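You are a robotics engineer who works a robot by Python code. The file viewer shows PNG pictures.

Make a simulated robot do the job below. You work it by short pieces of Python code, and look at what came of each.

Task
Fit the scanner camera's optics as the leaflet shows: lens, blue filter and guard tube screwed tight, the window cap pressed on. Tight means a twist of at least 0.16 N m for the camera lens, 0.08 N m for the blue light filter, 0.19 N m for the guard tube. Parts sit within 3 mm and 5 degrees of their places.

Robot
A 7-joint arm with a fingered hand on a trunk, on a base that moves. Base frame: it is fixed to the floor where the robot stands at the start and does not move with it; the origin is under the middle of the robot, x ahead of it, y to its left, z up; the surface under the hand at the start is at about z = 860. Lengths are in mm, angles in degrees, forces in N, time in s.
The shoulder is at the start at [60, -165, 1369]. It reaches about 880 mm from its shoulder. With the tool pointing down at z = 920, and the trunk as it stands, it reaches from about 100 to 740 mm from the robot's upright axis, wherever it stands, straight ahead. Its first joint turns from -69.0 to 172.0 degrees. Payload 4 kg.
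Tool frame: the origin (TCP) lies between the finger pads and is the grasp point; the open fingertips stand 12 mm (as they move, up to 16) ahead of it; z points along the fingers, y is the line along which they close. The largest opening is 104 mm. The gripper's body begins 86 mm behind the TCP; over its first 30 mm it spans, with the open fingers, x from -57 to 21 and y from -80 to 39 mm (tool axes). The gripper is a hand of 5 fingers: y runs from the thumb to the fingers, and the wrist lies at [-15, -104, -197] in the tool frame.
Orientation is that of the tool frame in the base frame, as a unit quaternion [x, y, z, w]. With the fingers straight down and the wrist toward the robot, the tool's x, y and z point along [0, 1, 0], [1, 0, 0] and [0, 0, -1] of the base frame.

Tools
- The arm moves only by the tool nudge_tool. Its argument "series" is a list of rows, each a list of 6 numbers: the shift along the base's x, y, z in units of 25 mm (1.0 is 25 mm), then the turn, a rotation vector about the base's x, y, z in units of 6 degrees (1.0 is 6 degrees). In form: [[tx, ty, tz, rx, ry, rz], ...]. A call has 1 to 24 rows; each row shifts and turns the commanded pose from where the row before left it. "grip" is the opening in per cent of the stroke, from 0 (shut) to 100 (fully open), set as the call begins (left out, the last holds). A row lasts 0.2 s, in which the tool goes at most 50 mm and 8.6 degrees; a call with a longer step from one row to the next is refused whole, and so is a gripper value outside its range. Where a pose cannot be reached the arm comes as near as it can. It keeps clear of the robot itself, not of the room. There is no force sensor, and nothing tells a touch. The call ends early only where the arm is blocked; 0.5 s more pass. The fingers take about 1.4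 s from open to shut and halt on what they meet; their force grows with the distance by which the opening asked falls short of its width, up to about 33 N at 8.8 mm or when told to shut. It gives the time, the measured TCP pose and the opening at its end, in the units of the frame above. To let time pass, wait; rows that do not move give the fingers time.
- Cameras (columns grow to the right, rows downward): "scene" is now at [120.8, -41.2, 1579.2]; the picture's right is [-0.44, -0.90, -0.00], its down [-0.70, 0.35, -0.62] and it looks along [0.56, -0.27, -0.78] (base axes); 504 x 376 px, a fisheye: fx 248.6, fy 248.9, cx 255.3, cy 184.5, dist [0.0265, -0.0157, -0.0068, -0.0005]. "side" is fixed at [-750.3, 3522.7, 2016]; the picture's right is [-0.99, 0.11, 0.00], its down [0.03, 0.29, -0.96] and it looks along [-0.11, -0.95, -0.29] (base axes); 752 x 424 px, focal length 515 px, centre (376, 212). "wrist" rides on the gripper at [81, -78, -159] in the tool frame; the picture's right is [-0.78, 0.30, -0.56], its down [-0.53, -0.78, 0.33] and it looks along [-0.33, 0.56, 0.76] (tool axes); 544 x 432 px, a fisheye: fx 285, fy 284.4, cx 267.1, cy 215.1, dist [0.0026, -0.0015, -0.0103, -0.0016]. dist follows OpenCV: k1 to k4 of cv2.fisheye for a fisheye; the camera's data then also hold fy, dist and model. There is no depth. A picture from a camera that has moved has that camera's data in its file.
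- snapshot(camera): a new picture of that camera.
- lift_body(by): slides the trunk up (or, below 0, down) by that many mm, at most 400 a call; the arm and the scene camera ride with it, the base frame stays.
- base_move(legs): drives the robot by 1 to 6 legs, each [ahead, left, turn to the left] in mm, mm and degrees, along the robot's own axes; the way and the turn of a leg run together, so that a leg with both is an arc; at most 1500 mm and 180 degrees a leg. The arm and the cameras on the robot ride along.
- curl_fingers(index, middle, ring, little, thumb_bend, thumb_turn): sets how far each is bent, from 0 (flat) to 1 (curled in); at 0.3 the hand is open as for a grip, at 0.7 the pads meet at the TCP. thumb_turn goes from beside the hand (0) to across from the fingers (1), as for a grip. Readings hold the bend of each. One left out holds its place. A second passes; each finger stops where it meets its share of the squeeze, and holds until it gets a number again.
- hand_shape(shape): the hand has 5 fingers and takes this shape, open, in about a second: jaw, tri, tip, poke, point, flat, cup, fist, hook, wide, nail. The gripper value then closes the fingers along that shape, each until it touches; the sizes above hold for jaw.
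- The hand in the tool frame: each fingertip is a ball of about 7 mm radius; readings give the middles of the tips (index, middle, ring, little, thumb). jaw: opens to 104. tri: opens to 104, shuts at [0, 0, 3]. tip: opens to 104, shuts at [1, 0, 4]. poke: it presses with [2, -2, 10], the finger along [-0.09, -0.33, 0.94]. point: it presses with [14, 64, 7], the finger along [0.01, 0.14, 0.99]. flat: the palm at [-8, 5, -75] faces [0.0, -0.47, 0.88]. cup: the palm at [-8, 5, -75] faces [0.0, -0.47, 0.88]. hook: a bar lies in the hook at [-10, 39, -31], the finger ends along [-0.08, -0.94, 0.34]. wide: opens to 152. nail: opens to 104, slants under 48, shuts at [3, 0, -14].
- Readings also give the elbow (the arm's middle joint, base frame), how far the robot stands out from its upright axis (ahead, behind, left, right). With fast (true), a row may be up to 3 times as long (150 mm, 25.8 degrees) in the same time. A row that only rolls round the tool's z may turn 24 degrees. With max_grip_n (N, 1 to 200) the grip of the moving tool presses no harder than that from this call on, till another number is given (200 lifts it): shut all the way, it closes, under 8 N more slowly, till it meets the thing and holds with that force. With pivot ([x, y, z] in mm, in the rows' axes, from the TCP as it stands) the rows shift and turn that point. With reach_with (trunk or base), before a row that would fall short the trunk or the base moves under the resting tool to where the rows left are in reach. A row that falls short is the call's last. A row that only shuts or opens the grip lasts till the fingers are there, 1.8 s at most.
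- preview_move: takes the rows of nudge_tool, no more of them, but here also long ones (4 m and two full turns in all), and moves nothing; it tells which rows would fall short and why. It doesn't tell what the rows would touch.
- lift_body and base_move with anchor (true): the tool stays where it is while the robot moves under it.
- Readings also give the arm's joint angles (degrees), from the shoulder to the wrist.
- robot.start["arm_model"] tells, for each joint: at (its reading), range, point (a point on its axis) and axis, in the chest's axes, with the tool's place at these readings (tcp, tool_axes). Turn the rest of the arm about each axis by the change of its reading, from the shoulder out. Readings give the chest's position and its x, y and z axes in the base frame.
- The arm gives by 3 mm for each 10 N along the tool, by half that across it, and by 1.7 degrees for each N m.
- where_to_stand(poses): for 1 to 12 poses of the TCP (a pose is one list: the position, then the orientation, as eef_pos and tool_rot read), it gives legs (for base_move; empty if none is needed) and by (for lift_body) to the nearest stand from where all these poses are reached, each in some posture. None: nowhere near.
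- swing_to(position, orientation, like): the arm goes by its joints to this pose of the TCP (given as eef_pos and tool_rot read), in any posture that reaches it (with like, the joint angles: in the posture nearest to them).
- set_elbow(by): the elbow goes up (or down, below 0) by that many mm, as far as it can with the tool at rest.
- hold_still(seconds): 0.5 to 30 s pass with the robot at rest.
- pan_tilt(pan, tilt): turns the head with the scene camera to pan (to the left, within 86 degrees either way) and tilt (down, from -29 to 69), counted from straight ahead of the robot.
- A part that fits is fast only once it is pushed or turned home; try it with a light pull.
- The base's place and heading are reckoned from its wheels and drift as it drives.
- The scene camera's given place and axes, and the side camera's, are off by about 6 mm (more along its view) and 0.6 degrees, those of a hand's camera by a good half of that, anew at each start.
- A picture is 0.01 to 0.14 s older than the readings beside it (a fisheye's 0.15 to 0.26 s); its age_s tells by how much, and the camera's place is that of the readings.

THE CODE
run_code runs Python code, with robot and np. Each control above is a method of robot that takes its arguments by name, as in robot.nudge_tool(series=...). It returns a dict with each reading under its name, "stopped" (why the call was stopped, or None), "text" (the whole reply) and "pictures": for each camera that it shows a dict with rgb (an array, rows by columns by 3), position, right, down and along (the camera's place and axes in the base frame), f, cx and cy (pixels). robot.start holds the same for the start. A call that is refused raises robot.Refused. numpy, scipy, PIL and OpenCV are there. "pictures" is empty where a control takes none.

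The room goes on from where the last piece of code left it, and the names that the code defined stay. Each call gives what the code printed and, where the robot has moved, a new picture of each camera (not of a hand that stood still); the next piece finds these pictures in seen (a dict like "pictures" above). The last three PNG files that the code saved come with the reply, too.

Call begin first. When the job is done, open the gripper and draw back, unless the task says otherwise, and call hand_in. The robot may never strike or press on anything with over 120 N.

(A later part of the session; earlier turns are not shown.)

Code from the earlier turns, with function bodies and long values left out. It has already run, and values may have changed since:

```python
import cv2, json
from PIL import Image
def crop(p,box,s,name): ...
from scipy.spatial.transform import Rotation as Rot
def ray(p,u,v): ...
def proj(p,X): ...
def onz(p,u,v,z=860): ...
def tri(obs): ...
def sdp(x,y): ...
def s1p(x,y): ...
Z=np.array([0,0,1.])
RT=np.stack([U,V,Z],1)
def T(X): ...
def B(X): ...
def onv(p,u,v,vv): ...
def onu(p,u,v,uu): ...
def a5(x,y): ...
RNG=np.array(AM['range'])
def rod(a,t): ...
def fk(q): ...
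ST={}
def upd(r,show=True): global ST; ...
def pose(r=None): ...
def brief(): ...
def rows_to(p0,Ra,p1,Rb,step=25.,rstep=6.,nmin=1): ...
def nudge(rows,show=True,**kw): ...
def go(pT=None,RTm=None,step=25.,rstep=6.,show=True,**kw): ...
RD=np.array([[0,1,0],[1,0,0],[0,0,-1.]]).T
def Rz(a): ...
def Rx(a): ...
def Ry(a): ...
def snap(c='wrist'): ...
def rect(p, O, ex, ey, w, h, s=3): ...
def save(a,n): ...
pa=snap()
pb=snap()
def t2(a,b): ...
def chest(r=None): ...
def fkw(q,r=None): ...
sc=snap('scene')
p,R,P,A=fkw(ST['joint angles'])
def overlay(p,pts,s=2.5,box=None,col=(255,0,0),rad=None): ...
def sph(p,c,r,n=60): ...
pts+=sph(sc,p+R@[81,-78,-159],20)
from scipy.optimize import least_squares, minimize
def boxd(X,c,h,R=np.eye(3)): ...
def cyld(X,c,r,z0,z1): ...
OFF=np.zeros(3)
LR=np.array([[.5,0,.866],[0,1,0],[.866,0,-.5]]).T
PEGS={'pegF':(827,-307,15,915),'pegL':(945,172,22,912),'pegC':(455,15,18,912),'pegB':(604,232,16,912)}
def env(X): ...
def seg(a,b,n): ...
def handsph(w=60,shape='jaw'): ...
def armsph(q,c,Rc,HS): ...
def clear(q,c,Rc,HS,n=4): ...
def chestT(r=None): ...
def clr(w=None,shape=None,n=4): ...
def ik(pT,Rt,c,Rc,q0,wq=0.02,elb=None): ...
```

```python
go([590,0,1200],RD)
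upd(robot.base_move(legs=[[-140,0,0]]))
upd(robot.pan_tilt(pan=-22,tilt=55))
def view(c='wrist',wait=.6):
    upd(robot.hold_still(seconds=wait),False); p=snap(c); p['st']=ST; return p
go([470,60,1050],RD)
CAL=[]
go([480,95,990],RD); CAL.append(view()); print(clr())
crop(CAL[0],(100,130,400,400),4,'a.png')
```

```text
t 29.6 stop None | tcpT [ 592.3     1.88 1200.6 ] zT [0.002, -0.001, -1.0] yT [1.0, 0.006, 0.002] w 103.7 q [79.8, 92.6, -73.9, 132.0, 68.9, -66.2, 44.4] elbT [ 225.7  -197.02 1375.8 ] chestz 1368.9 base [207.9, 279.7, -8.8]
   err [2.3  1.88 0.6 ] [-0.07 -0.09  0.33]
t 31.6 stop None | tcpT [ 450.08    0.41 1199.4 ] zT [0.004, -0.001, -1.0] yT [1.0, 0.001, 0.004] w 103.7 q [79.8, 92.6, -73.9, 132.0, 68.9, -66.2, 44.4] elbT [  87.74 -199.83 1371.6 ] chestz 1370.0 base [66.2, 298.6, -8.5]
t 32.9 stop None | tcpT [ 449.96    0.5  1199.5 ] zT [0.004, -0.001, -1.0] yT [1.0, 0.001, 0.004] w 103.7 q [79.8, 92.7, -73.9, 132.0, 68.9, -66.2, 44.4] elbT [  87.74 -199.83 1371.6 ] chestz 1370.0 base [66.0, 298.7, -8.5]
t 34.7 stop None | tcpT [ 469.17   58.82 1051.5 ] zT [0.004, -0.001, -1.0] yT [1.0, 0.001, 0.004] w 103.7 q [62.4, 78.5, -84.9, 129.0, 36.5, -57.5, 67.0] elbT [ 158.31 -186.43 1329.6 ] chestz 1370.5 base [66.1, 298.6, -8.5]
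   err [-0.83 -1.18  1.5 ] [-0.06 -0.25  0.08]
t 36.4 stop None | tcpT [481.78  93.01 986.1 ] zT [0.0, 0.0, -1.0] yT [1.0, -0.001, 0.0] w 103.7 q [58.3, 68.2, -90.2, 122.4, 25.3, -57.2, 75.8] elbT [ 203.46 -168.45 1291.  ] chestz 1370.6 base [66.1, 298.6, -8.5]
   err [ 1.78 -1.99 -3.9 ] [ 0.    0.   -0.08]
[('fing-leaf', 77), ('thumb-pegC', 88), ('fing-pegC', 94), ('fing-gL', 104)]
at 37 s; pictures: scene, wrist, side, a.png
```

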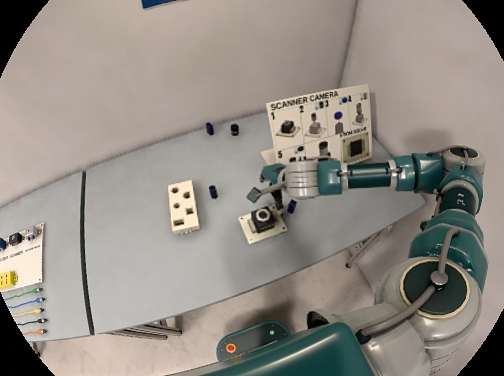

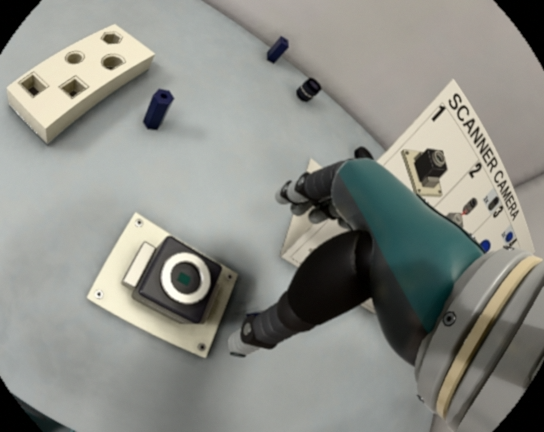

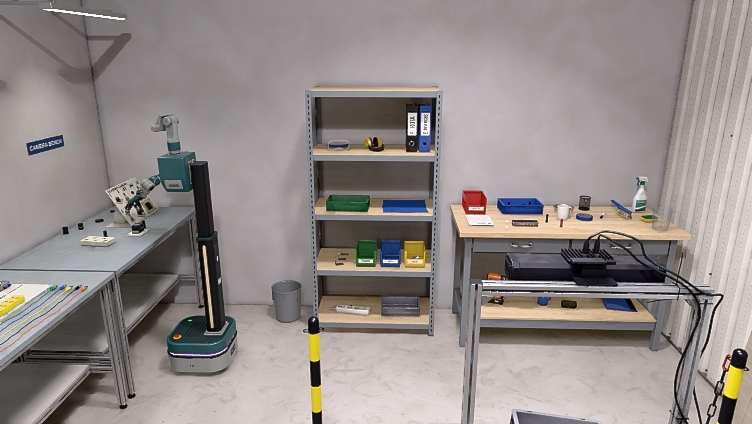

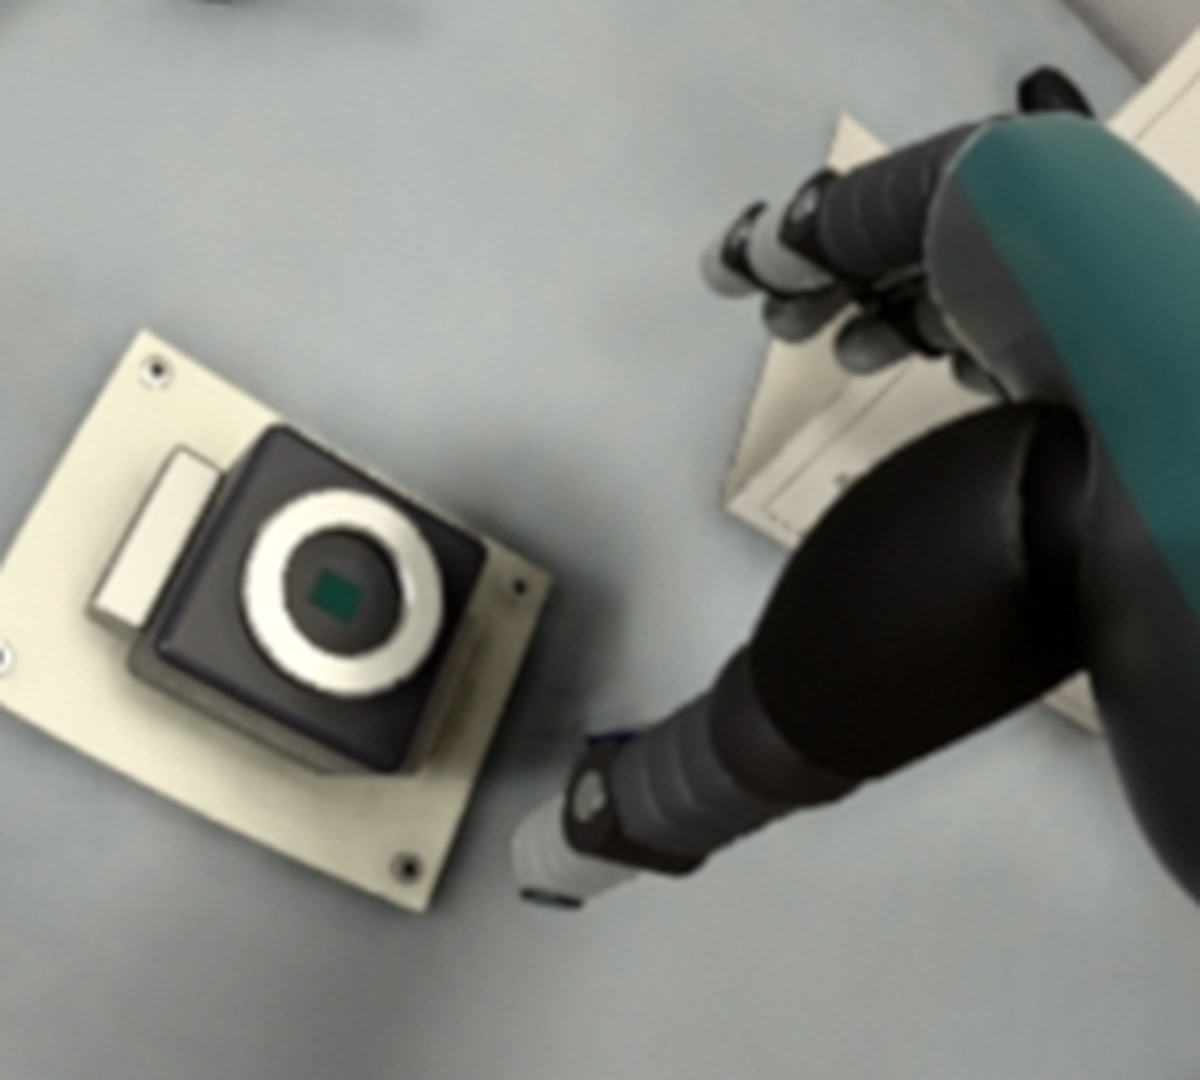

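```python
def Y(a): return Rz(a)@RD
plan=[([460,125,975],Y(0)),([460,125,975],Y(-45)),([460,125,1040],Y(-20)),([460,125,975],Y(45)),([460,125,975],Y(90)),([460,125,975],Y(135)),([460,125,975],Y(170)),([480,135,1050],Y(120)),
      ([460,125,985],Ry(-25)@Y(60)),([460,125,985],Rx(25)@Y(60)),([460,125,985],Rx(-20)@Y(45)),([460,125,985],Ry(20)@Y(45)),([420,180,1000],Y(20))]
for pT,Rt in plan:
    go(pT,Rt,show=False); CAL.append(view()); brief(); print('     ',clr(n=2))
def sheet(ims,cols=4):
    h=max(i.shape[0] for i in ims);w=max(i.shape[1] for i in ims)
    out=np.zeros((h*((len(ims)+cols-1)//cols),w*cols,3),np.uint8)
    for k,i in enumerate(ims): out[k//cols*h:k//cols*h+i.shape[0],k%cols*w:k%cols*w+i.shape[1]]=i
    return out
save(sheet([rect(p,[460+70,125+80,868],[0,-1,0],[-1,0,0],160,140,2) for p in CAL],5),'a.png')
save(sheet([rect(p,[460+40,125+40,920],[0,-1,0],[-1,0,0],80,80,4) for p in CAL],5),'b.png')
```

```text
t 38.5 stop None | tcpT [459.89 126.4  978.6 ] zT [0.0, 0.0, -1.0] yT [1.0, -0.001, 0.0] w 103.7 q [55.2, 64.9, -90.4, 125.9, 20.1, -62.8, 80.8] elbT [ 212.81 -156.54 1273.  ] chestz 1369.8 base [66.1, 298.6, -8.5]
      [('fing-pegC', 89), ('fing-leaf', 106)]
t 41.1 stop None | tcpT [459.77 125.87 973.6 ] zT [-0.005, 0.002, -1.0] yT [0.708, -0.706, -0.005] w 103.7 q [51.2, 50.0, -84.1, 121.5, 23.6, -100.1, 116.8] elbT [ 262.94 -106.78 1225.3 ] chestz 1369.1 base [66.1, 298.6, -8.5]
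      [('fing-pegC', 54), ('fing-leaf', 118)]
t 43.1 stop None | tcpT [ 459.61  124.94 1041.1 ] zT [-0.001, 0.007, -1.0] yT [0.94, -0.341, -0.003] w 103.7 q [57.6, 61.4, -82.1, 132.0, 27.7, -86.5, 94.1] elbT [ 237.46 -145.95 1275.5 ] chestz 1370.3 base [66.1, 298.6, -8.5]
      [('fing-pegC', 125), ('fing-gL', 135)]
t 46.2 stop None | tcpT [461.54 124.94 974.6 ] zT [0.006, 0.0, -1.0] yT [0.707, 0.707, 0.005] w 103.7 q [66.6, 70.3, -100.0, 116.1, 57.7, -28.9, 13.6] elbT [ 202.58 -170.61 1313.7 ] chestz 1369.5 base [66.1, 298.6, -8.5]
      [('thumb-pegC', 74), ('fing-pegB', 109)]
t 48.9 stop None | tcpT [458.15 124.6  974.5 ] zT [-0.002, 0.004, -1.0] yT [0.003, 1.0, 0.004] w 103.7 q [70.1, 63.4, -98.8, 100.3, 114.1, -46.4, -71.2] elbT [ 238.96 -152.9  1304.9 ] chestz 1369.9 base [66.1, 298.6, -8.5]
      [('thumb-pegC', 59), ('fing-pegB', 104)]
t 51.6 stop None | tcpT [460.62 125.   976.1 ] zT [0.007, -0.001, -1.0] yT [-0.708, 0.706, -0.006] w 103.7 q [72.1, 50.8, -97.2, 87.0, 116.7, -76.1, -107.6] elbT [ 298.8  -106.87 1292.5 ] chestz 1368.3 base [66.1, 298.6, -8.5]
      [('thumb-pegC', 80), ('thumb-leaf', 118)]
t 53.9 stop None | tcpT [460.62 123.68 974.  ] zT [-0.003, -0.006, -1.0] yT [-0.985, 0.175, 0.002] w 103.7 q [74.0, 41.5, -99.9, 82.4, 109.2, -92.1, -130.8] elbT [ 337.79  -66.68 1294.7 ] chestz 1370.1 base [66.1, 298.6, -8.5]
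      [('thumb-pegC', 106), ('fing-pegC', 113)]
t 56.7 stop None | tcpT [ 478.63  135.95 1047.6 ] zT [0.004, 0.006, -1.0] yT [-0.5, 0.866, 0.003] w 103.7 q [78.7, 55.3, -94.7, 93.0, 120.8, -73.3, -91.3] elbT [ 288.78 -122.23 1327.7 ] chestz 1368.5 base [66.1, 298.6, -8.5]
      [('thumb-pegC', 141), ('thumb-gL', 144)]
t 59.9 stop None | tcpT [461.42 124.41 986.9 ] zT [0.415, -0.001, -0.91] yT [0.453, 0.868, 0.206] w 103.7 q [40.8, 75.8, -79.2, 121.3, 25.1, -15.6, 12.4] elbT [ 153.46 -182.64 1293.1 ] chestz 1368.2 base [66.1, 298.6, -8.5]
      [('thumb-pegC', 65), ('fing-pegB', 129)]
t 63.3 stop None | tcpT [460.14 124.82 984.8 ] zT [0.003, 0.423, -0.906] yT [0.5, 0.784, 0.367] w 103.7 q [13.6, 64.0, -36.9, 99.3, 122.1, -43.2, -65.8] elbT [ 133.02 -159.05 1218.2 ] chestz 1369.4 base [66.1, 298.6, -8.5]
      [('thumb-pegC', 61), ('fing-pegB', 116)]
t 65.9 stop None | tcpT [459.53 124.82 985.1 ] zT [-0.005, -0.34, -0.94] yT [0.707, 0.664, -0.244] w 103.7 q [32.1, 57.4, -54.2, 121.4, 41.1, -70.2, 8.1] elbT [ 198.09 -135.18 1209.2 ] chestz 1369.1 base [66.1, 298.6, -8.5]
      [('thumb-pegC', 95), ('fing-pegB', 112)]
t 67.9 stop None | tcpT [458.75 125.91 984.1 ] zT [-0.335, 0.001, -0.942] yT [0.664, 0.71, -0.236] w 103.7 q [33.6, 57.6, -48.3, 104.9, 78.1, -66.6, -6.7] elbT [ 201.32 -135.78 1212.3 ] chestz 1368.9 base [66.1, 298.6, -8.5]
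      [('thumb-pegC', 94), ('fing-pegB', 107)]
t 70.0 stop None | tcpT [421.13 180.6  999.7 ] zT [-0.005, -0.001, -1.0] yT [0.941, 0.337, -0.006] w 103.7 q [19.5, 58.2, -48.8, 133.0, 25.7, -66.3, 45.8] elbT [ 159.46 -141.9  1192.7 ] chestz 1368.5 base [66.1, 298.6, -8.5]
      [('fing-block', 130), ('fing-pegB', 133)]
at 70 s; pictures: scene, wrist, side, a.png, b.png
```

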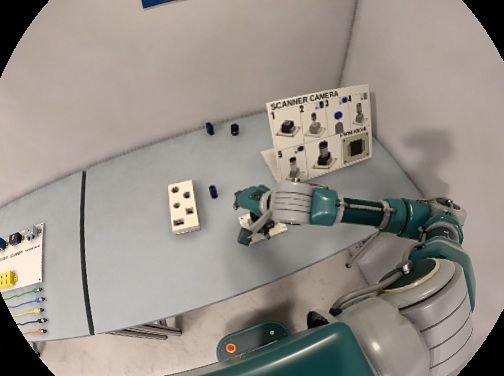

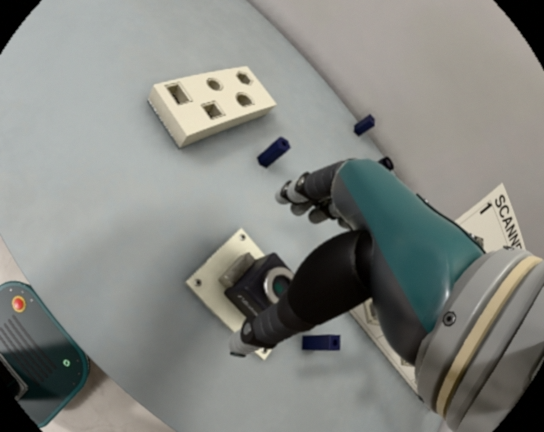

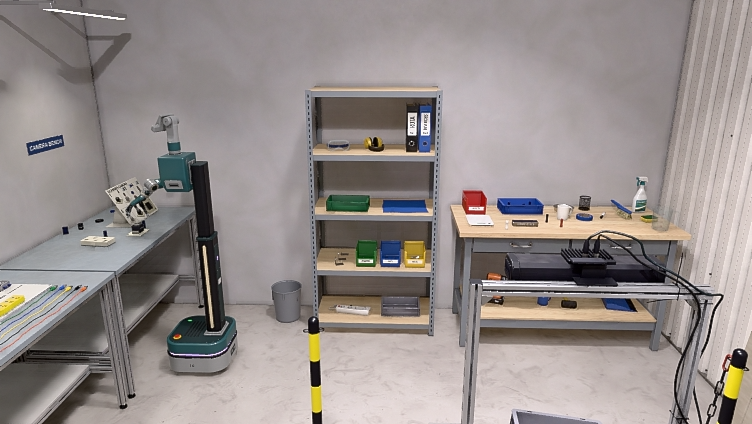

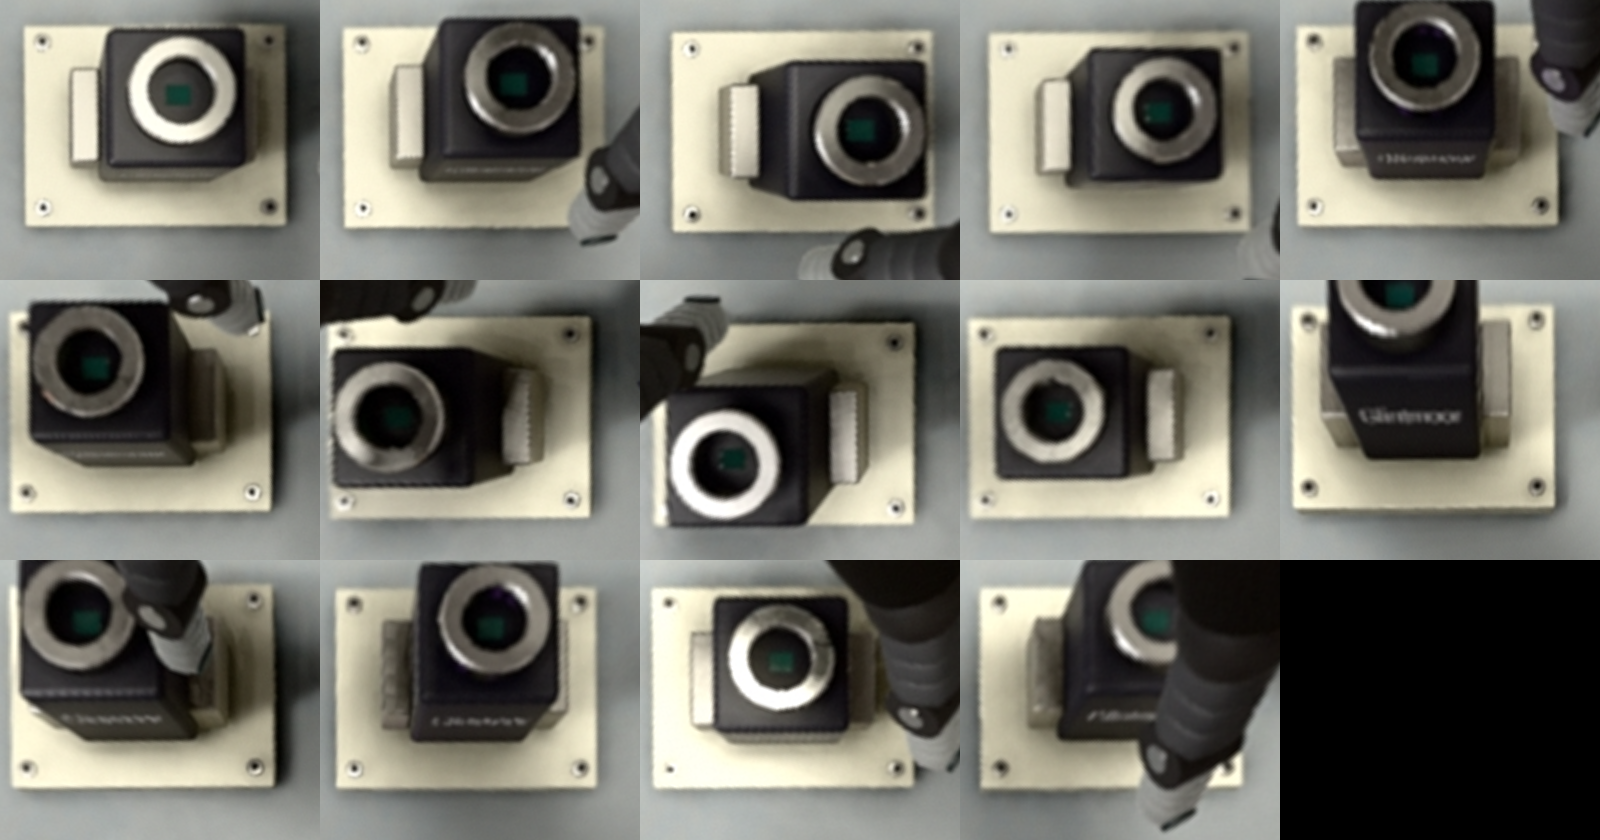

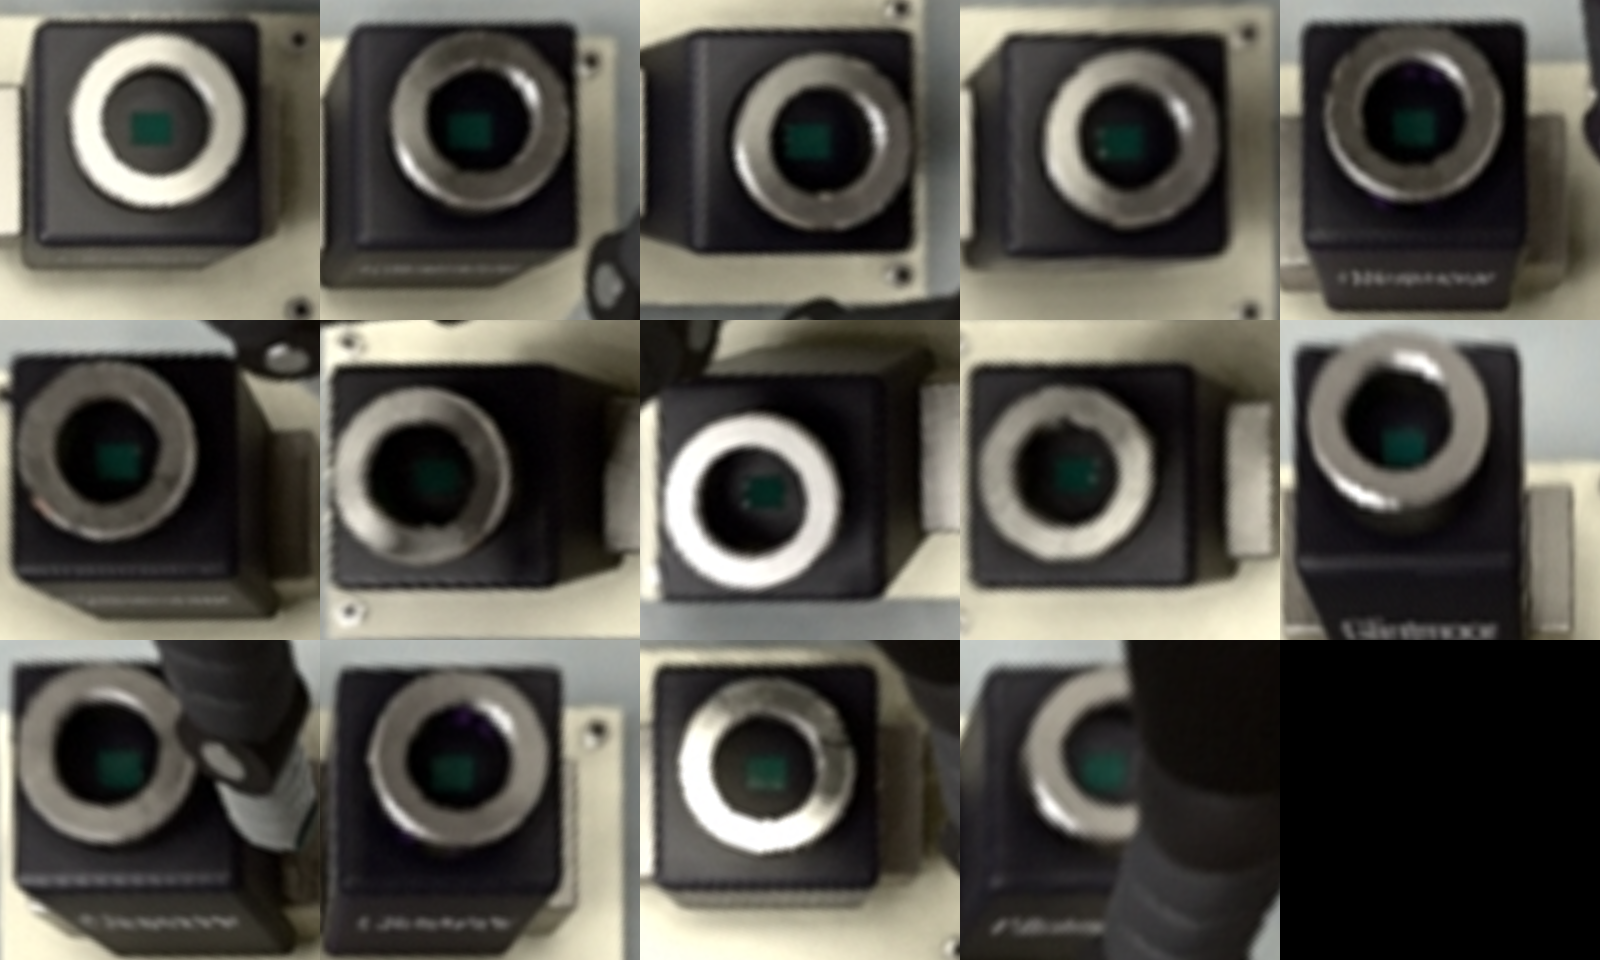

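```python
scr=[[(42,41),(269,40),(43,207),(270,206)],[(362,42),(589,40),(363,208),None],[(691,49),(919,47),(692,215),(919,213)],[(1008,49),(1235,48),(1009,214),(1235,213)],[(1314,40),None,(1314,206),(1542,205)],
[None,None,(26,492),(253,492)],[(346,333),(571,334),(345,500),(572,498)],[None,(895,342),None,(896,508)],[(986,333),(1211,333),(987,498),(1211,498)],[(1308,320),(1537,319),(1309,487),(1537,486)],
[None,(254,600),(27,767),(255,767)],[(354,603),(581,602),(355,769),(581,768)],[(669,602),None,(670,769),(896,768)],[(1000,602),None,(1000,768),None]]
ringc=[(158,121),(481,121),(823,141),(1132,138),(1414,113),(108,451),(423,475),(752,501),(1068,473),(1399,420),(108,754),(459,759),(767,765),None]
OBS=[]
def planepix(p,uT,vT,z): return proj(p,B([uT,vT,z]))
for k,p in enumerate(CAL):
    ox,oy=k%5*320,k//5*280
    im=rect(p,[530,205,868],[0,-1,0],[-1,0,0],160,140,6).astype(float).mean(2)
    for j,s in enumerate(scr[k]):
        if s is None: continue
        x,y=(s[0]-ox)*3+1,(s[1]-oy)*3+1
        g=cv2.GaussianBlur(im,(0,0),4)
        w=g[y-9:y+10,x-9:x+10]; iy,ix=np.unravel_index(w.argmin(),w.shape)
        x,y=x-9+ix,y-9+iy
        OBS.append((k,j,planepix(p,530-(y+.5)/6,205-(x+.5)/6,868)))
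    if ringc[k] is not None:
        oy=k//5*320
        OBS.append((k,4,planepix(p,500-(ringc[k][1]-oy+.5)/4,165-(ringc[k][0]-ox+.5)/4,920)))
        im=rect(p,[500,165,920],[0,-1,0],[-1,0,0],80,80,4).astype(float)
        gr=np.clip(im[...,1]-im[...,0],0,None); m=gr>gr.max()*.5
        yy,xx=np.nonzero(m)
        OBS.append((k,5,planepix(p,500-(yy.mean()+.5)/4,165-(xx.mean()+.5)/4,920)))
def fixcam(p,h):
    q=dict(p); Rc=np.stack([p['right'],p['down'],p['along']],1)
    q['position']=p['position']+Rc@h[:3]; Rn=Rc@Rot.from_rotvec(np.radians(h[3:6])).as_matrix()
    q['right'],q['down'],q['along']=Rn.T; return q
X0=np.array([[510,185,868],[510,71,868],[427,185,868],[427,71,868],[465,128,925],[465,128,918.]])
def res(x):
    h=x[:6];X=x[6:].reshape(-1,3); cs=[fixcam(p,h) for p in CAL]
    return np.r_[np.concatenate([proj(cs[k],B(X[j]))-uv for k,j,uv in OBS]),h[:3]/4*.4,h[3:]/.4*.4]
s=least_squares(res,np.r_[np.zeros(6),X0.ravel()],loss='soft_l1',f_scale=.7)
print(s.x[:6]);print(s.x[6:].reshape(-1,3)); e=s.fun[:-6].reshape(-1,2);print('rms',e.std())
for k in range(len(CAL)): print(k,np.mean([e[i] for i,o in enumerate(OBS) if o[0]==k],0))
cov=np.linalg.inv(s.jac.T@s.jac)*e.var();print(np.sqrt(np.diag(cov))[:9])
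HE=s.x[:6].copy()
```

```text
[-3.27  4.16 -4.86  0.3   0.    0.17]
[[503.08 186.36 870.07]
 [503.54  73.68 870.  ]
 [420.2  185.97 870.41]
 [420.78  73.19 870.19]
 [461.73 129.56 926.96]
 [461.86 129.65 920.82]]
rms 0.663757812444196
0 [-0.1   0.39]
1 [0.34 0.  ]
2 [-0.8   0.94]
3 [-0.48 -1.38]
4 [-0.49 -0.36]
5 [-0.13 -0.24]
6 [-0.45 -1.23]
7 [-0.13 -0.32]
8 [0.21 0.26]
9 [0.8  0.03]
10 [0.41 0.58]
11 [ 0.49 -0.16]
12 [0.32 1.53]
13 [ 0.11 -0.45]
[1.05 0.97 1.17 0.21 0.2  0.19 0.61 0.47 1.26]
at 70 s; pictures: none, as the robot has not moved
```

```python
def camtool(p):
    pp,R=pose(p['st']); Rc=np.stack([p['right'],p['down'],p['along']],1)
    return R.T@(p['position']-pp),R.T@Rc
cts=[camtool(p) for p in CAL]
CT_p=np.mean([c[0] for c in cts],0); CT_R=Rot.from_matrix([c[1] for c in cts]).mean().as_matrix()
print(CT_p,np.std([c[0] for c in cts],0));print(CT_R.round(4))
def toolcam(p,h=None):
    q=dict(p);q['position']=CT_p;q['right'],q['down'],q['along']=CT_R.T
    return fixcam(q,HE if h is None else h)
ims=[]
avg=dict(CAL[0]);avg['rgb']=np.median([p['rgb'] for p in CAL],0).astype(np.uint8)
for h in (np.zeros(6),HE):
    tc=toolcam(avg,h); pts=[]
    for t in CAL[0]['st']['fingertips']: pts+=sph(tc,np.array(t),7,30)
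    ims.append(overlay(tc,pts,5,(215,160,365,370)))
save(sheet(ims,2),'a.png')
```

```text
[  81.63  -78.18 -159.24] [0.85 0.8  1.11]
[[-0.78 -0.54 -0.33]
 [ 0.3  -0.78  0.56]
 [-0.56  0.33  0.76]]
at 70 s; pictures: a.png
```

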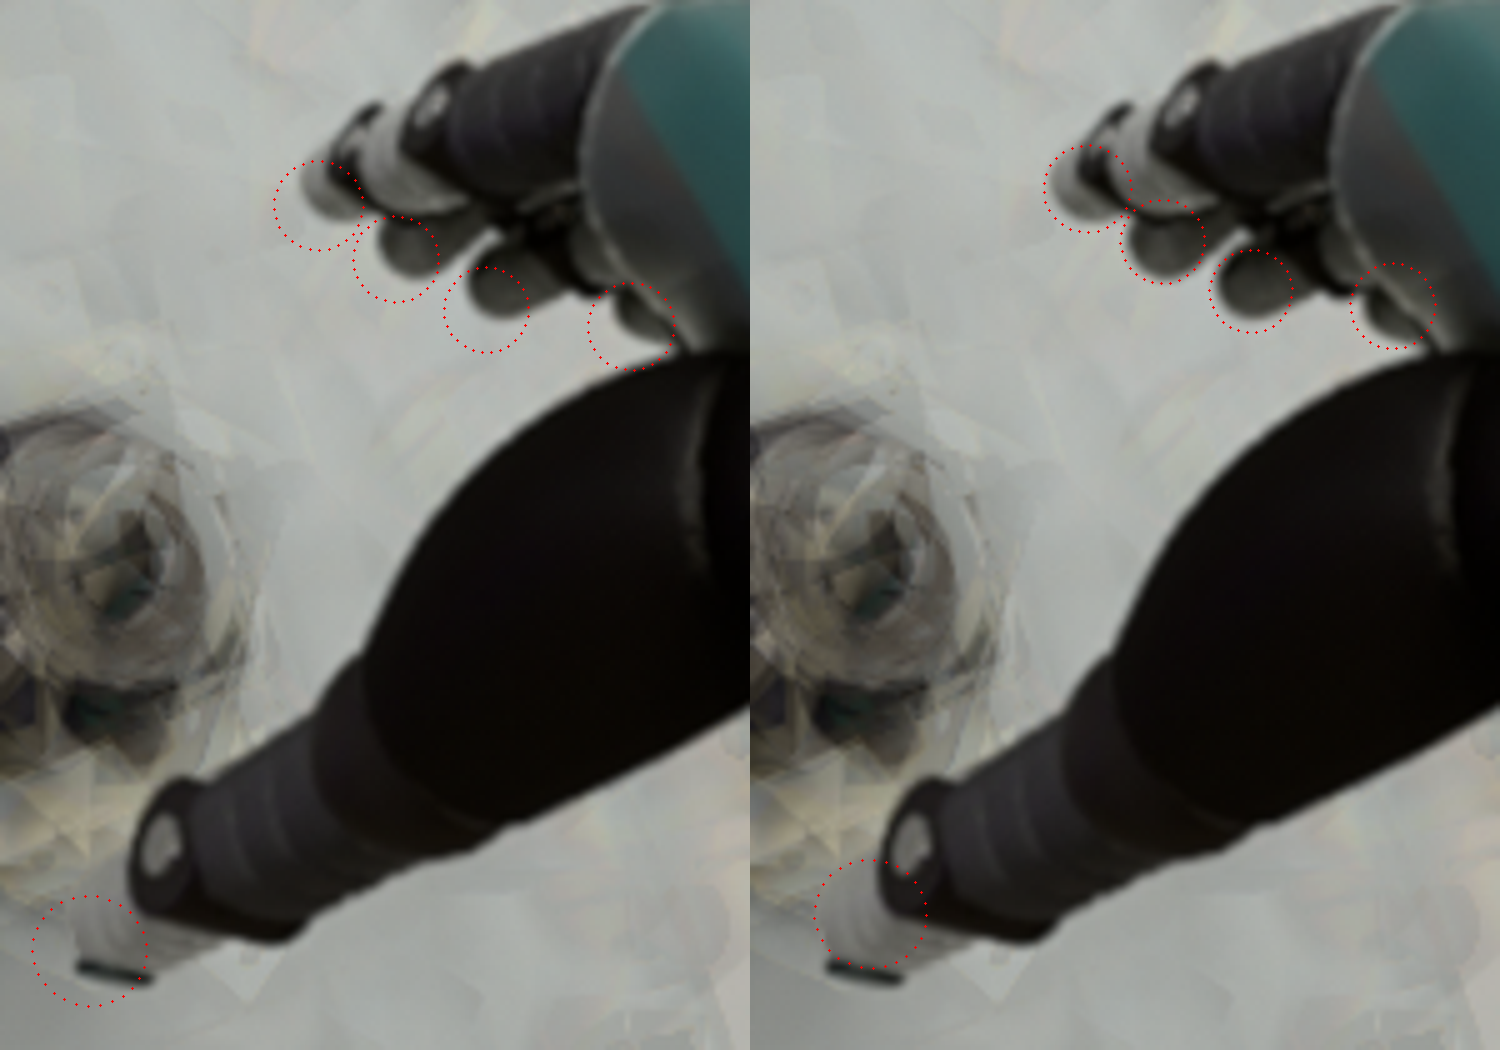

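```python
def fromtool(p):
    pp,R=pose(p['st']);q=dict(p);q['position']=pp+R@CT_p;q['right'],q['down'],q['along']=(R@CT_R).T;return q
def blend(p,w=.5):
    a=fromtool(p);q=dict(p)
    for k in ('position','right','down','along'): q[k]=a[k]*w+p[k]*(1-w)
    return q
for w in (0,.5,1):
    CC=[blend(p,w) for p in CAL]
    def res(x):
        h=x[:6];X=x[6:].reshape(-1,3); cs=[fixcam(p,h) for p in CC]
        return np.r_[np.concatenate([proj(cs[k],B(X[j]))-uv for k,j,uv in OBS]),h[:3]/4*.4,h[3:]/.4*.4]
    s=least_squares(res,np.r_[np.zeros(6),X0.ravel()],loss='soft_l1',f_scale=.7)
    print(w,s.x[:6],s.x[6:].reshape(-1,3)[[0,4]].ravel(),'rms',s.fun[:-6].std())
for c in cts: print(c[0]-CT_p,np.degrees(Rot.from_matrix(c[1]@CT_R.T).as_rotvec()))
```

```text
0 [-3.27  4.16 -4.86  0.3   0.    0.17] [503.08 186.36 870.07 461.73 129.56 926.96] rms 0.663757812444196
0.5 [-4.26  3.33 -5.52  0.04  0.26  0.47] [503.35 185.96 870.03 461.63 129.25 926.4 ] rms 0.4195433716388745
1 [-5.69  2.86 -6.65 -0.09  0.55  0.65] [503.42 185.82 869.53 461.37 128.99 925.52] rms 0.5064355460481068
[ 1.2   0.53 -0.98] [ 0.08  0.1  -0.09]
[ 0.2  -0.33  0.84] [ 0.1  -0.03 -0.1 ]
[0.81 0.79 0.22] [-0.04 -0.07  0.06]
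[-0.19  0.12  1.81] [-0.03 -0.12  0.22]
[-0.21 -0.13  0.33] [ 0.01 -0.05  0.09]
[-0.75  0.34  0.73] [-0.   -0.03  0.08]
[-1.14 -1.63  0.33] [-0.03 -0.1   0.08]
[-1.55 -0.28 -0.32] [-0.   -0.01 -0.03]
[-0.52  0.36 -0.62] [ 0.12  0.01 -0.11]
[0.83 1.18 0.47] [-0.08 -0.03 -0.07]
[0.57 0.74 0.06] [ 0.09  0.15 -0.14]
[ 1.17 -0.33 -0.58] [ 0.03 -0.03  0.09]
[ 0.44  0.31 -3.13] [-0.11  0.2   0.03]
[-0.87 -1.7   0.83] [-0.14  0.02 -0.11]
at 70 s; pictures: none, as the robot has not moved
```

```python
CC=[blend(p,.6) for p in CAL]
tipsuv=[((x-750+.5)/5-.5+215,(y+.5)/5-.5+160) for x,y in [(1087,184),(1162,243),(1252,285)]]
tips=np.array(CAL[0]['st']['fingertips'][:3])
def res(x):
    h=x[:6];X=x[6:].reshape(-1,3); cs=[fixcam(p,h) for p in CC]
    return np.r_[np.concatenate([proj(cs[k],B(X[j]))-uv for k,j,uv in OBS]),h[:3]/3*.8,h[3:]/.3*.8,.7*(proj(toolcam(avg,h),tips)-tipsuv).ravel()]
s=least_squares(res,np.r_[np.zeros(6),X0.ravel()],loss='soft_l1',f_scale=1.)
HE=s.x[:6].copy();PL=s.x[6:].reshape(-1,3).copy();print(HE,'\n',PL,s.fun[:-12].std(),s.fun[-6:])
def W(p): return fixcam(blend(p,.6),HE)
def wview(wait=.6): return W(view('wrist',wait))

def search(pT,w,shape,yaws,base=None,tiltx=(-3,3),tilty=(-3,3),n=12,seed=0,hd=(0,80),umax=215,extra=None,cap=45):
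    HS=handsph(w,shape);rng=np.random.default_rng(seed);out=[]
    def unpack(x):
        q=x[:7];c=np.array([x[7],x[8],x[9]])*[10,10,10];Rc=Rz(x[10]);return q,c,Rc
    def f(x):
        q,c,Rc=unpack(x)
        p,R,X,r,nm=armsph(q,c,Rc,HS);Rt=Y(x[11])@Rx(x[12])@Ry(x[13])
        d=np.min(list(env(X).values()),0)-r
        corner=(240-110)*(abs(np.cos(np.radians(x[10])))+abs(np.sin(np.radians(x[10]))))+110-240
        return np.r_[3*(p-pT),600*Rot.from_matrix(R@Rt.T).as_rotvec(),np.maximum(cap-d,0)**2/cap*.7,3*max(0,c[0]+corner-umax),.5*max(0,30-q[3]),.02*x[12],.02*x[13],.1*np.maximum(np.abs(q-RNG.mean(1))-(RNG[:,1]-RNG[:,0])/2+20,0)]
    lo=np.r_[RNG[:,0]+3,0,-15,115,hd[0],yaws[0],tiltx[0],tilty[0]];hi=np.r_[RNG[:,1]-3,26,40,139,hd[1],yaws[1],tiltx[1],tilty[1]]
    if base is not None:
        for i,b in zip((7,8,10),(base[0]/10,base[1]/10,base[2])): lo[i]=b-.01;hi[i]=b+.01
    for i in range(n):
        x0=lo+(hi-lo)*rng.uniform(.1,.9,14);x0[:7]=np.array([80,60,-90,50,90*rng.choice([-1,1]),-40,0])+rng.normal(0,25,7);x0=np.clip(x0,lo+1e-3,hi-1e-3)
        s=least_squares(f,x0,bounds=(lo,hi),max_nfev=60,x_scale=10.)
        out.append((s.cost,s.x,np.linalg.norm(s.fun[:6])/3))
    out.sort(key=lambda o:o[0])
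    for cst,x,e in out[:4]:
        q,c,Rc=unpack(x);print(round(cst),'e',round(e,1),'q',q.round(),'base',c.round(),round(x[10]),'yaw,tx,ty',x[11:].round(),clear(q,c,Rc,HS,4))
    return out
import time;t=time.time()
oF=search(np.array([895,-344,870.]),48,'tip',(-150,150),n=8);print(time.time()-t)
```

```text
[-3.91  3.22 -4.8  -0.    0.17  0.45] 
 [[503.18 185.79 869.97]
 [503.05  72.76 869.55]
 [420.45 186.   869.96]
 [420.1   72.98 869.87]
 [461.58 129.18 926.51]
 [461.65 129.25 920.43]] 0.41323841248754145 [-0.06  0.33 -0.   -0.6  -0.23  0.4 ]
182 e 1.8 q [  25.   91. -133.   63.  129.  -10.  107.] base [ 188. -103. 1340.] 79 yaw,tx,ty [-66.   3.   3.] [('thumb-pegF', 18), ('cam-back', 25), ('fore-leaf', 39), ('flange-pegF', 40)]
183 e 1.8 q [  41.   84. -136.   58.  102.  -20.  127.] base [ 181. -128. 1389.] 72 yaw,tx,ty [-66.   3.   3.] [('thumb-pegF', 18), ('cam-back', 25), ('fore-leaf', 38), ('flange-pegF', 40)]
185 e 1.8 q [  42.   83. -137.   56.  105.  -20.  122.] base [ 178. -109. 1388.] 70 yaw,tx,ty [-65.   3.   3.] [('thumb-pegF', 18), ('cam-back', 25), ('fore-leaf', 36), ('flange-pegF', 40)]
405 e 4.1 q [  78.   78. -144.   39.   10.   58.   64.] base [ 164. -150. 1286.] 48 yaw,tx,ty [80.  3. -3.] [('fore-leaf', 19), ('elbow-gR', 22), ('fore-gR', 25), ('palm-back', 25)]
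2.7784011363983154
at 70 s; pictures: none, as the robot has not moved
```

```python
print('filter hd<=5');o=search(np.array([895,-344,870.]),48,'tip',(-150,150),n=10,hd=(0,5),umax=225)
print('filter 90');o=search(np.array([895,-344,870.]),48,'tip',(-150,150),n=10,hd=(85,95),umax=215)
print('cap');oC=search(np.array([871,-112,870.]),72,'tri',(-150,150),n=10,hd=(0,95))
print('tube');oT=search(np.array([728,-464,905.]),64,'tri',(-180,180),n=25,hd=(0,95),tiltx=(-45,45),tilty=(-45,45))
print('lens');oL=search(np.array([895,73,890.]),50,'tri',(-90,90),n=6,hd=(0,5))
```

```text
filter hd<=5
534 e 4.9 q [  83.   27. -144.   35.    1.   54.   75.] base [ 217. -150. 1296.] 5 yaw,tx,ty [80.  3. -3.] [('fore-leaf', 16), ('palm-back', 25), ('wrist-right', 25), ('fing-back', 26)]
534 e 4.9 q [  83.   27. -144.   35.    1.   54.   75.] base [ 217. -150. 1296.] 5 yaw,tx,ty [80.  3. -3.] [('fore-leaf', 16), ('palm-back', 25), ('wrist-right', 25), ('fing-back', 26)]
974 e 6.9 q [  77.   29. -125.   31.  161.  -57. -101.] base [ 218. -150. 1307.] 5 yaw,tx,ty [82.  3. -3.] [('fore-leaf', 11), ('elbow-right', 22), ('fore-right', 25), ('palm-back', 26)]
974 e 6.9 q [  77.   29. -125.   31.  161.  -57. -101.] base [ 218. -150. 1307.] 5 yaw,tx,ty [82.  3. -3.] [('fore-leaf', 11), ('elbow-right', 22), ('fore-right', 25), ('palm-back', 26)]
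filter 90
182 e 1.8 q [-25.  84. -86.  61. 123.  -9. 121.] base [ 204. -150. 1390.] 85 yaw,tx,ty [-66.   3.   3.] [('thumb-pegF', 18), ('cam-back', 25), ('flange-pegF', 40), ('elbow-gL', 43)]
182 e 1.8 q [  19.  103. -127.   77.  114.  -10.  121.] base [ 205. -140. 1284.] 85 yaw,tx,ty [-66.   3.   3.] [('thumb-pegF', 18), ('cam-back', 25), ('flange-pegF', 40), ('fore-leaf', 43)]
182 e 1.8 q [  39.  107. -135.   77.   94.  -18.  133.] base [ 204. -150. 1288.] 85 yaw,tx,ty [-66.   3.   3.] [('thumb-pegF', 18), ('cam-back', 25), ('flange-pegF', 40), ('fore-leaf', 42)]
183 e 1.8 q [   7.   94. -129.   74.   33.    4. -144.] base [ 214. -150. 1314.] 90 yaw,tx,ty [-66.   3.   3.] [('thumb-pegF', 18), ('cam-back', 25), ('elbow-gL', 35), ('flange-pegF', 40)]
cap
0 e 0.0 q [  40.   90. -127.   64.   58.   38.   40.] base [ 193. -150. 1366.] 79 yaw,tx,ty [77.  3. -3.] [('fing-back', 44), ('palm-back', 44), ('cam-leaf', 53), ('fore-leaf', 56)]
0 e 0.0 q [  42.   78. -105.   42.    4.   55.   55.] base [ 169.  -78. 1354.] 61 yaw,tx,ty [100.   3.  -3.] [('fore-leaf', 43), ('wrist-back', 44), ('fore-back', 45), ('flange-back', 55)]
0 e 0.0 q [  28.   93. -121.   68.   67.   41.   36.] base [ 200. -150. 1355.] 83 yaw,tx,ty [75.  3. -3.] [('fing-back', 42), ('elbow-gL', 43), ('palm-back', 43), ('cam-leaf', 52)]
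0 e 0.0 q [135. 121.  -5.  32. -46. -58.  16.] base [ 186.  400. 1150.] 79 yaw,tx,ty [-66.  -3.  -3.] [('fore-leaf', 42), ('cam-back', 42), ('fore-gL', 47), ('wrist-leaf', 63)]
tube
496 e 2.9 q [  85.   66. -144.   55.  -55.   81.   50.] base [ 164. -150. 1333.] 36 yaw,tx,ty [155.  12.  31.] [('fore-leaf', 19), ('thumb-right', 19), ('cam-right', 20), ('palm-gR', 23)]
518 e 3.1 q [  76.   73. -133.   54.  122.  -81. -130.] base [ 163. -150. 1346.] 41 yaw,tx,ty [154.  13.  31.] [('fore-leaf', 19), ('thumb-right', 19), ('cam-right', 19), ('palm-gR', 23)]
647 e 5.9 q [-30.  95. -51.  64. 148. -37. -32.] base [ 164. -150. 1371.] 55 yaw,tx,ty [23. 45. -5.] [('cam-leaf', 16), ('fing-right', 19), ('fore-leaf', 21), ('cam-gR', 22)]
650 e 5.9 q [  35.   91. -115.   61.  147.  -37.  -32.] base [ 166. -150. 1390.] 57 yaw,tx,ty [23. 45. -5.] [('cam-leaf', 16), ('fing-right', 19), ('fore-leaf', 21), ('cam-gR', 22)]
lens
0 e 0.0 q [ 66.  35. -98.  50.  45. -59. 101.] base [ 201.  379. 1360.] 5 yaw,tx,ty [-57.  -1.   1.] [('fing-back', 44), ('palm-back', 44), ('cam-back', 44), ('fore-leaf', 53)]
0 e 0.0 q [  70.   36.  -95.   53. -134.   64.  -82.] base [ 186.  377. 1311.] 5 yaw,tx,ty [-57.  -1.   1.] [('fing-back', 44), ('palm-back', 44), ('cam-back', 44), ('fore-leaf', 45)]
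0 e 0.0 q [ 65.  38. -86.  55.  39. -66.  95.] base [ 201.  395. 1318.] 3 yaw,tx,ty [-57.  -1.   1.] [('fing-back', 44), ('palm-back', 44), ('cam-back', 44), ('fore-leaf', 45)]
0 e 0.0 q [ 73.  28. -78.  37.  40. -68.  79.] base [ 131.  387. 1228.] 4 yaw,tx,ty [-57.  -1.   1.] [('fing-back', 44), ('palm-back', 44), ('cam-back', 44), ('thumb-pegL', 60)]
at 70 s; pictures: none, as the robot has not moved
```

```python
go([460,200,1060],Y(0))
TIPS={};ims=[]
for sh in ('tri','tip','nail'):
    upd(robot.hand_shape(shape=sh),False);print(sh,ST['gripper_width'],ST['bend'])
    for g in (70,55,45,30):
        nudge([[0]*6],grip=g,show=False);p=view(wait=.5);TIPS[sh,g]=np.array(ST['fingertips'])
        print(' ',g,ST['gripper_width'],ST['bend'],ST['fingertips'])
        ims.append(np.array(Image.fromarray(p['rgb']).crop((200,140,400,380)).resize((360,432),Image.BICUBIC)))
save(sheet(ims,4),'a.png')
```

```text
t 71.4 stop None | tcpT [ 463.08  198.28 1060.5 ] zT [0.002, 0.006, -1.0] yT [1.0, -0.0, 0.002] w 103.7 q [29.6, 44.2, -45.8, 132.9, 22.7, -93.1, 58.8] elbT [ 220.13  -80.66 1155.1 ] chestz 1368.4 base [66.1, 298.7, -8.5]
   err [ 3.08 -1.72  0.5 ] [ 0.34 -0.14 -0.01]
tri 101.9 [0.31, 0.3, 0.93, 0.92, 0.3, 0.97]
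  70 74.4 [0.42, 0.42, 0.95, 0.96, 0.41, 0.99] [[9.0, 42.4, 3.5], [-9.6, 42.6, 4.2], [-24.7, -7.0, -54.8], [-37.4, -8.3, -62.0], [0.2, -43.7, 3.0]]
  55 57.8 [0.48, 0.48, 0.95, 0.96, 0.47, 0.99] [[8.5, 34.4, 3.4], [-9.7, 35.9, 4.1], [-23.6, -6.8, -54.8], [-35.4, -8.4, -61.5], [0.2, -37.2, 3.0]]
  45 46.5 [0.52, 0.52, 0.95, 0.96, 0.53, 1.0] [[8.7, 31.0, 4.0], [-9.3, 30.2, 4.1], [-23.6, -6.8, -54.8], [-35.4, -8.4, -61.5], [-0.2, -31.6, 3.1]]
  30 31.7 [0.58, 0.58, 0.95, 0.96, 0.58, 1.0] [[8.7, 22.5, 4.0], [-8.8, 23.2, 3.6], [-23.6, -6.8, -54.8], [-36.8, -7.3, -62.9], [-0.6, -23.3, 2.9]]
tip 92.4 [0.31, 0.91, 0.95, 0.96, 0.34, 1.0]
  70 71.8 [0.42, 0.93, 0.95, 0.96, 0.43, 1.0] [[0.3, 43.3, 4.2], [-9.5, -4.3, -47.4], [-25.2, -6.0, -55.3], [-37.1, -8.0, -61.7], [0.5, -44.0, 2.9]]
  55 57.2 [0.47, 0.93, 0.95, 0.96, 0.48, 1.0] [[-0.5, 35.8, 4.0], [-9.5, -4.3, -47.4], [-25.2, -6.0, -55.3], [-35.7, -7.8, -61.9], [-0.4, -36.6, 2.9]]
  45 46.2 [0.52, 0.93, 0.95, 0.96, 0.52, 1.0] [[0.5, 29.3, 4.2], [-9.5, -4.3, -47.4], [-25.2, -6.0, -55.3], [-37.2, -8.1, -60.5], [0.2, -30.4, 3.4]]
  30 28.5 [0.57, 0.93, 0.95, 0.96, 0.59, 1.0] [[-0.6, 21.8, 4.2], [-9.5, -4.3, -47.4], [-25.2, -6.0, -55.3], [-35.8, -8.0, -60.8], [-0.4, -23.7, 3.4]]
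nail 91.8 [0.31, 0.93, 0.95, 0.96, 0.34, 0.98]
  70 72.2 [0.42, 0.93, 0.95, 0.96, 0.42, 1.0] [[-0.8, 42.5, 4.4], [-9.5, -4.3, -47.4], [-25.2, -6.0, -55.3], [-36.9, -8.2, -60.7], [-0.4, -44.4, 3.3]]
  55 57.3 [0.53, 0.93, 0.95, 0.96, 0.38, 1.0] [[-0.4, 34.2, -6.5], [-9.5, -4.3, -47.4], [-25.3, -7.2, -54.7], [-36.4, -7.7, -61.9], [0.1, -35.8, -8.0]]
  45 46.8 [0.61, 0.93, 0.95, 0.96, 0.39, 1.0] [[0.9, 30.1, -13.3], [-9.5, -4.4, -47.7], [-25.0, -6.7, -55.8], [-36.6, -7.6, -61.9], [0.2, -31.1, -14.5]]
  30 31.1 [0.7, 0.93, 0.95, 0.96, 0.5, 1.0] [[2.9, 23.4, -13.6], [-9.5, -4.4, -47.7], [-25.5, -6.5, -54.3], [-36.3, -8.8, -62.3], [2.0, -23.1, -14.7]]
at 94 s; pictures: scene, wrist, side, a.png
```

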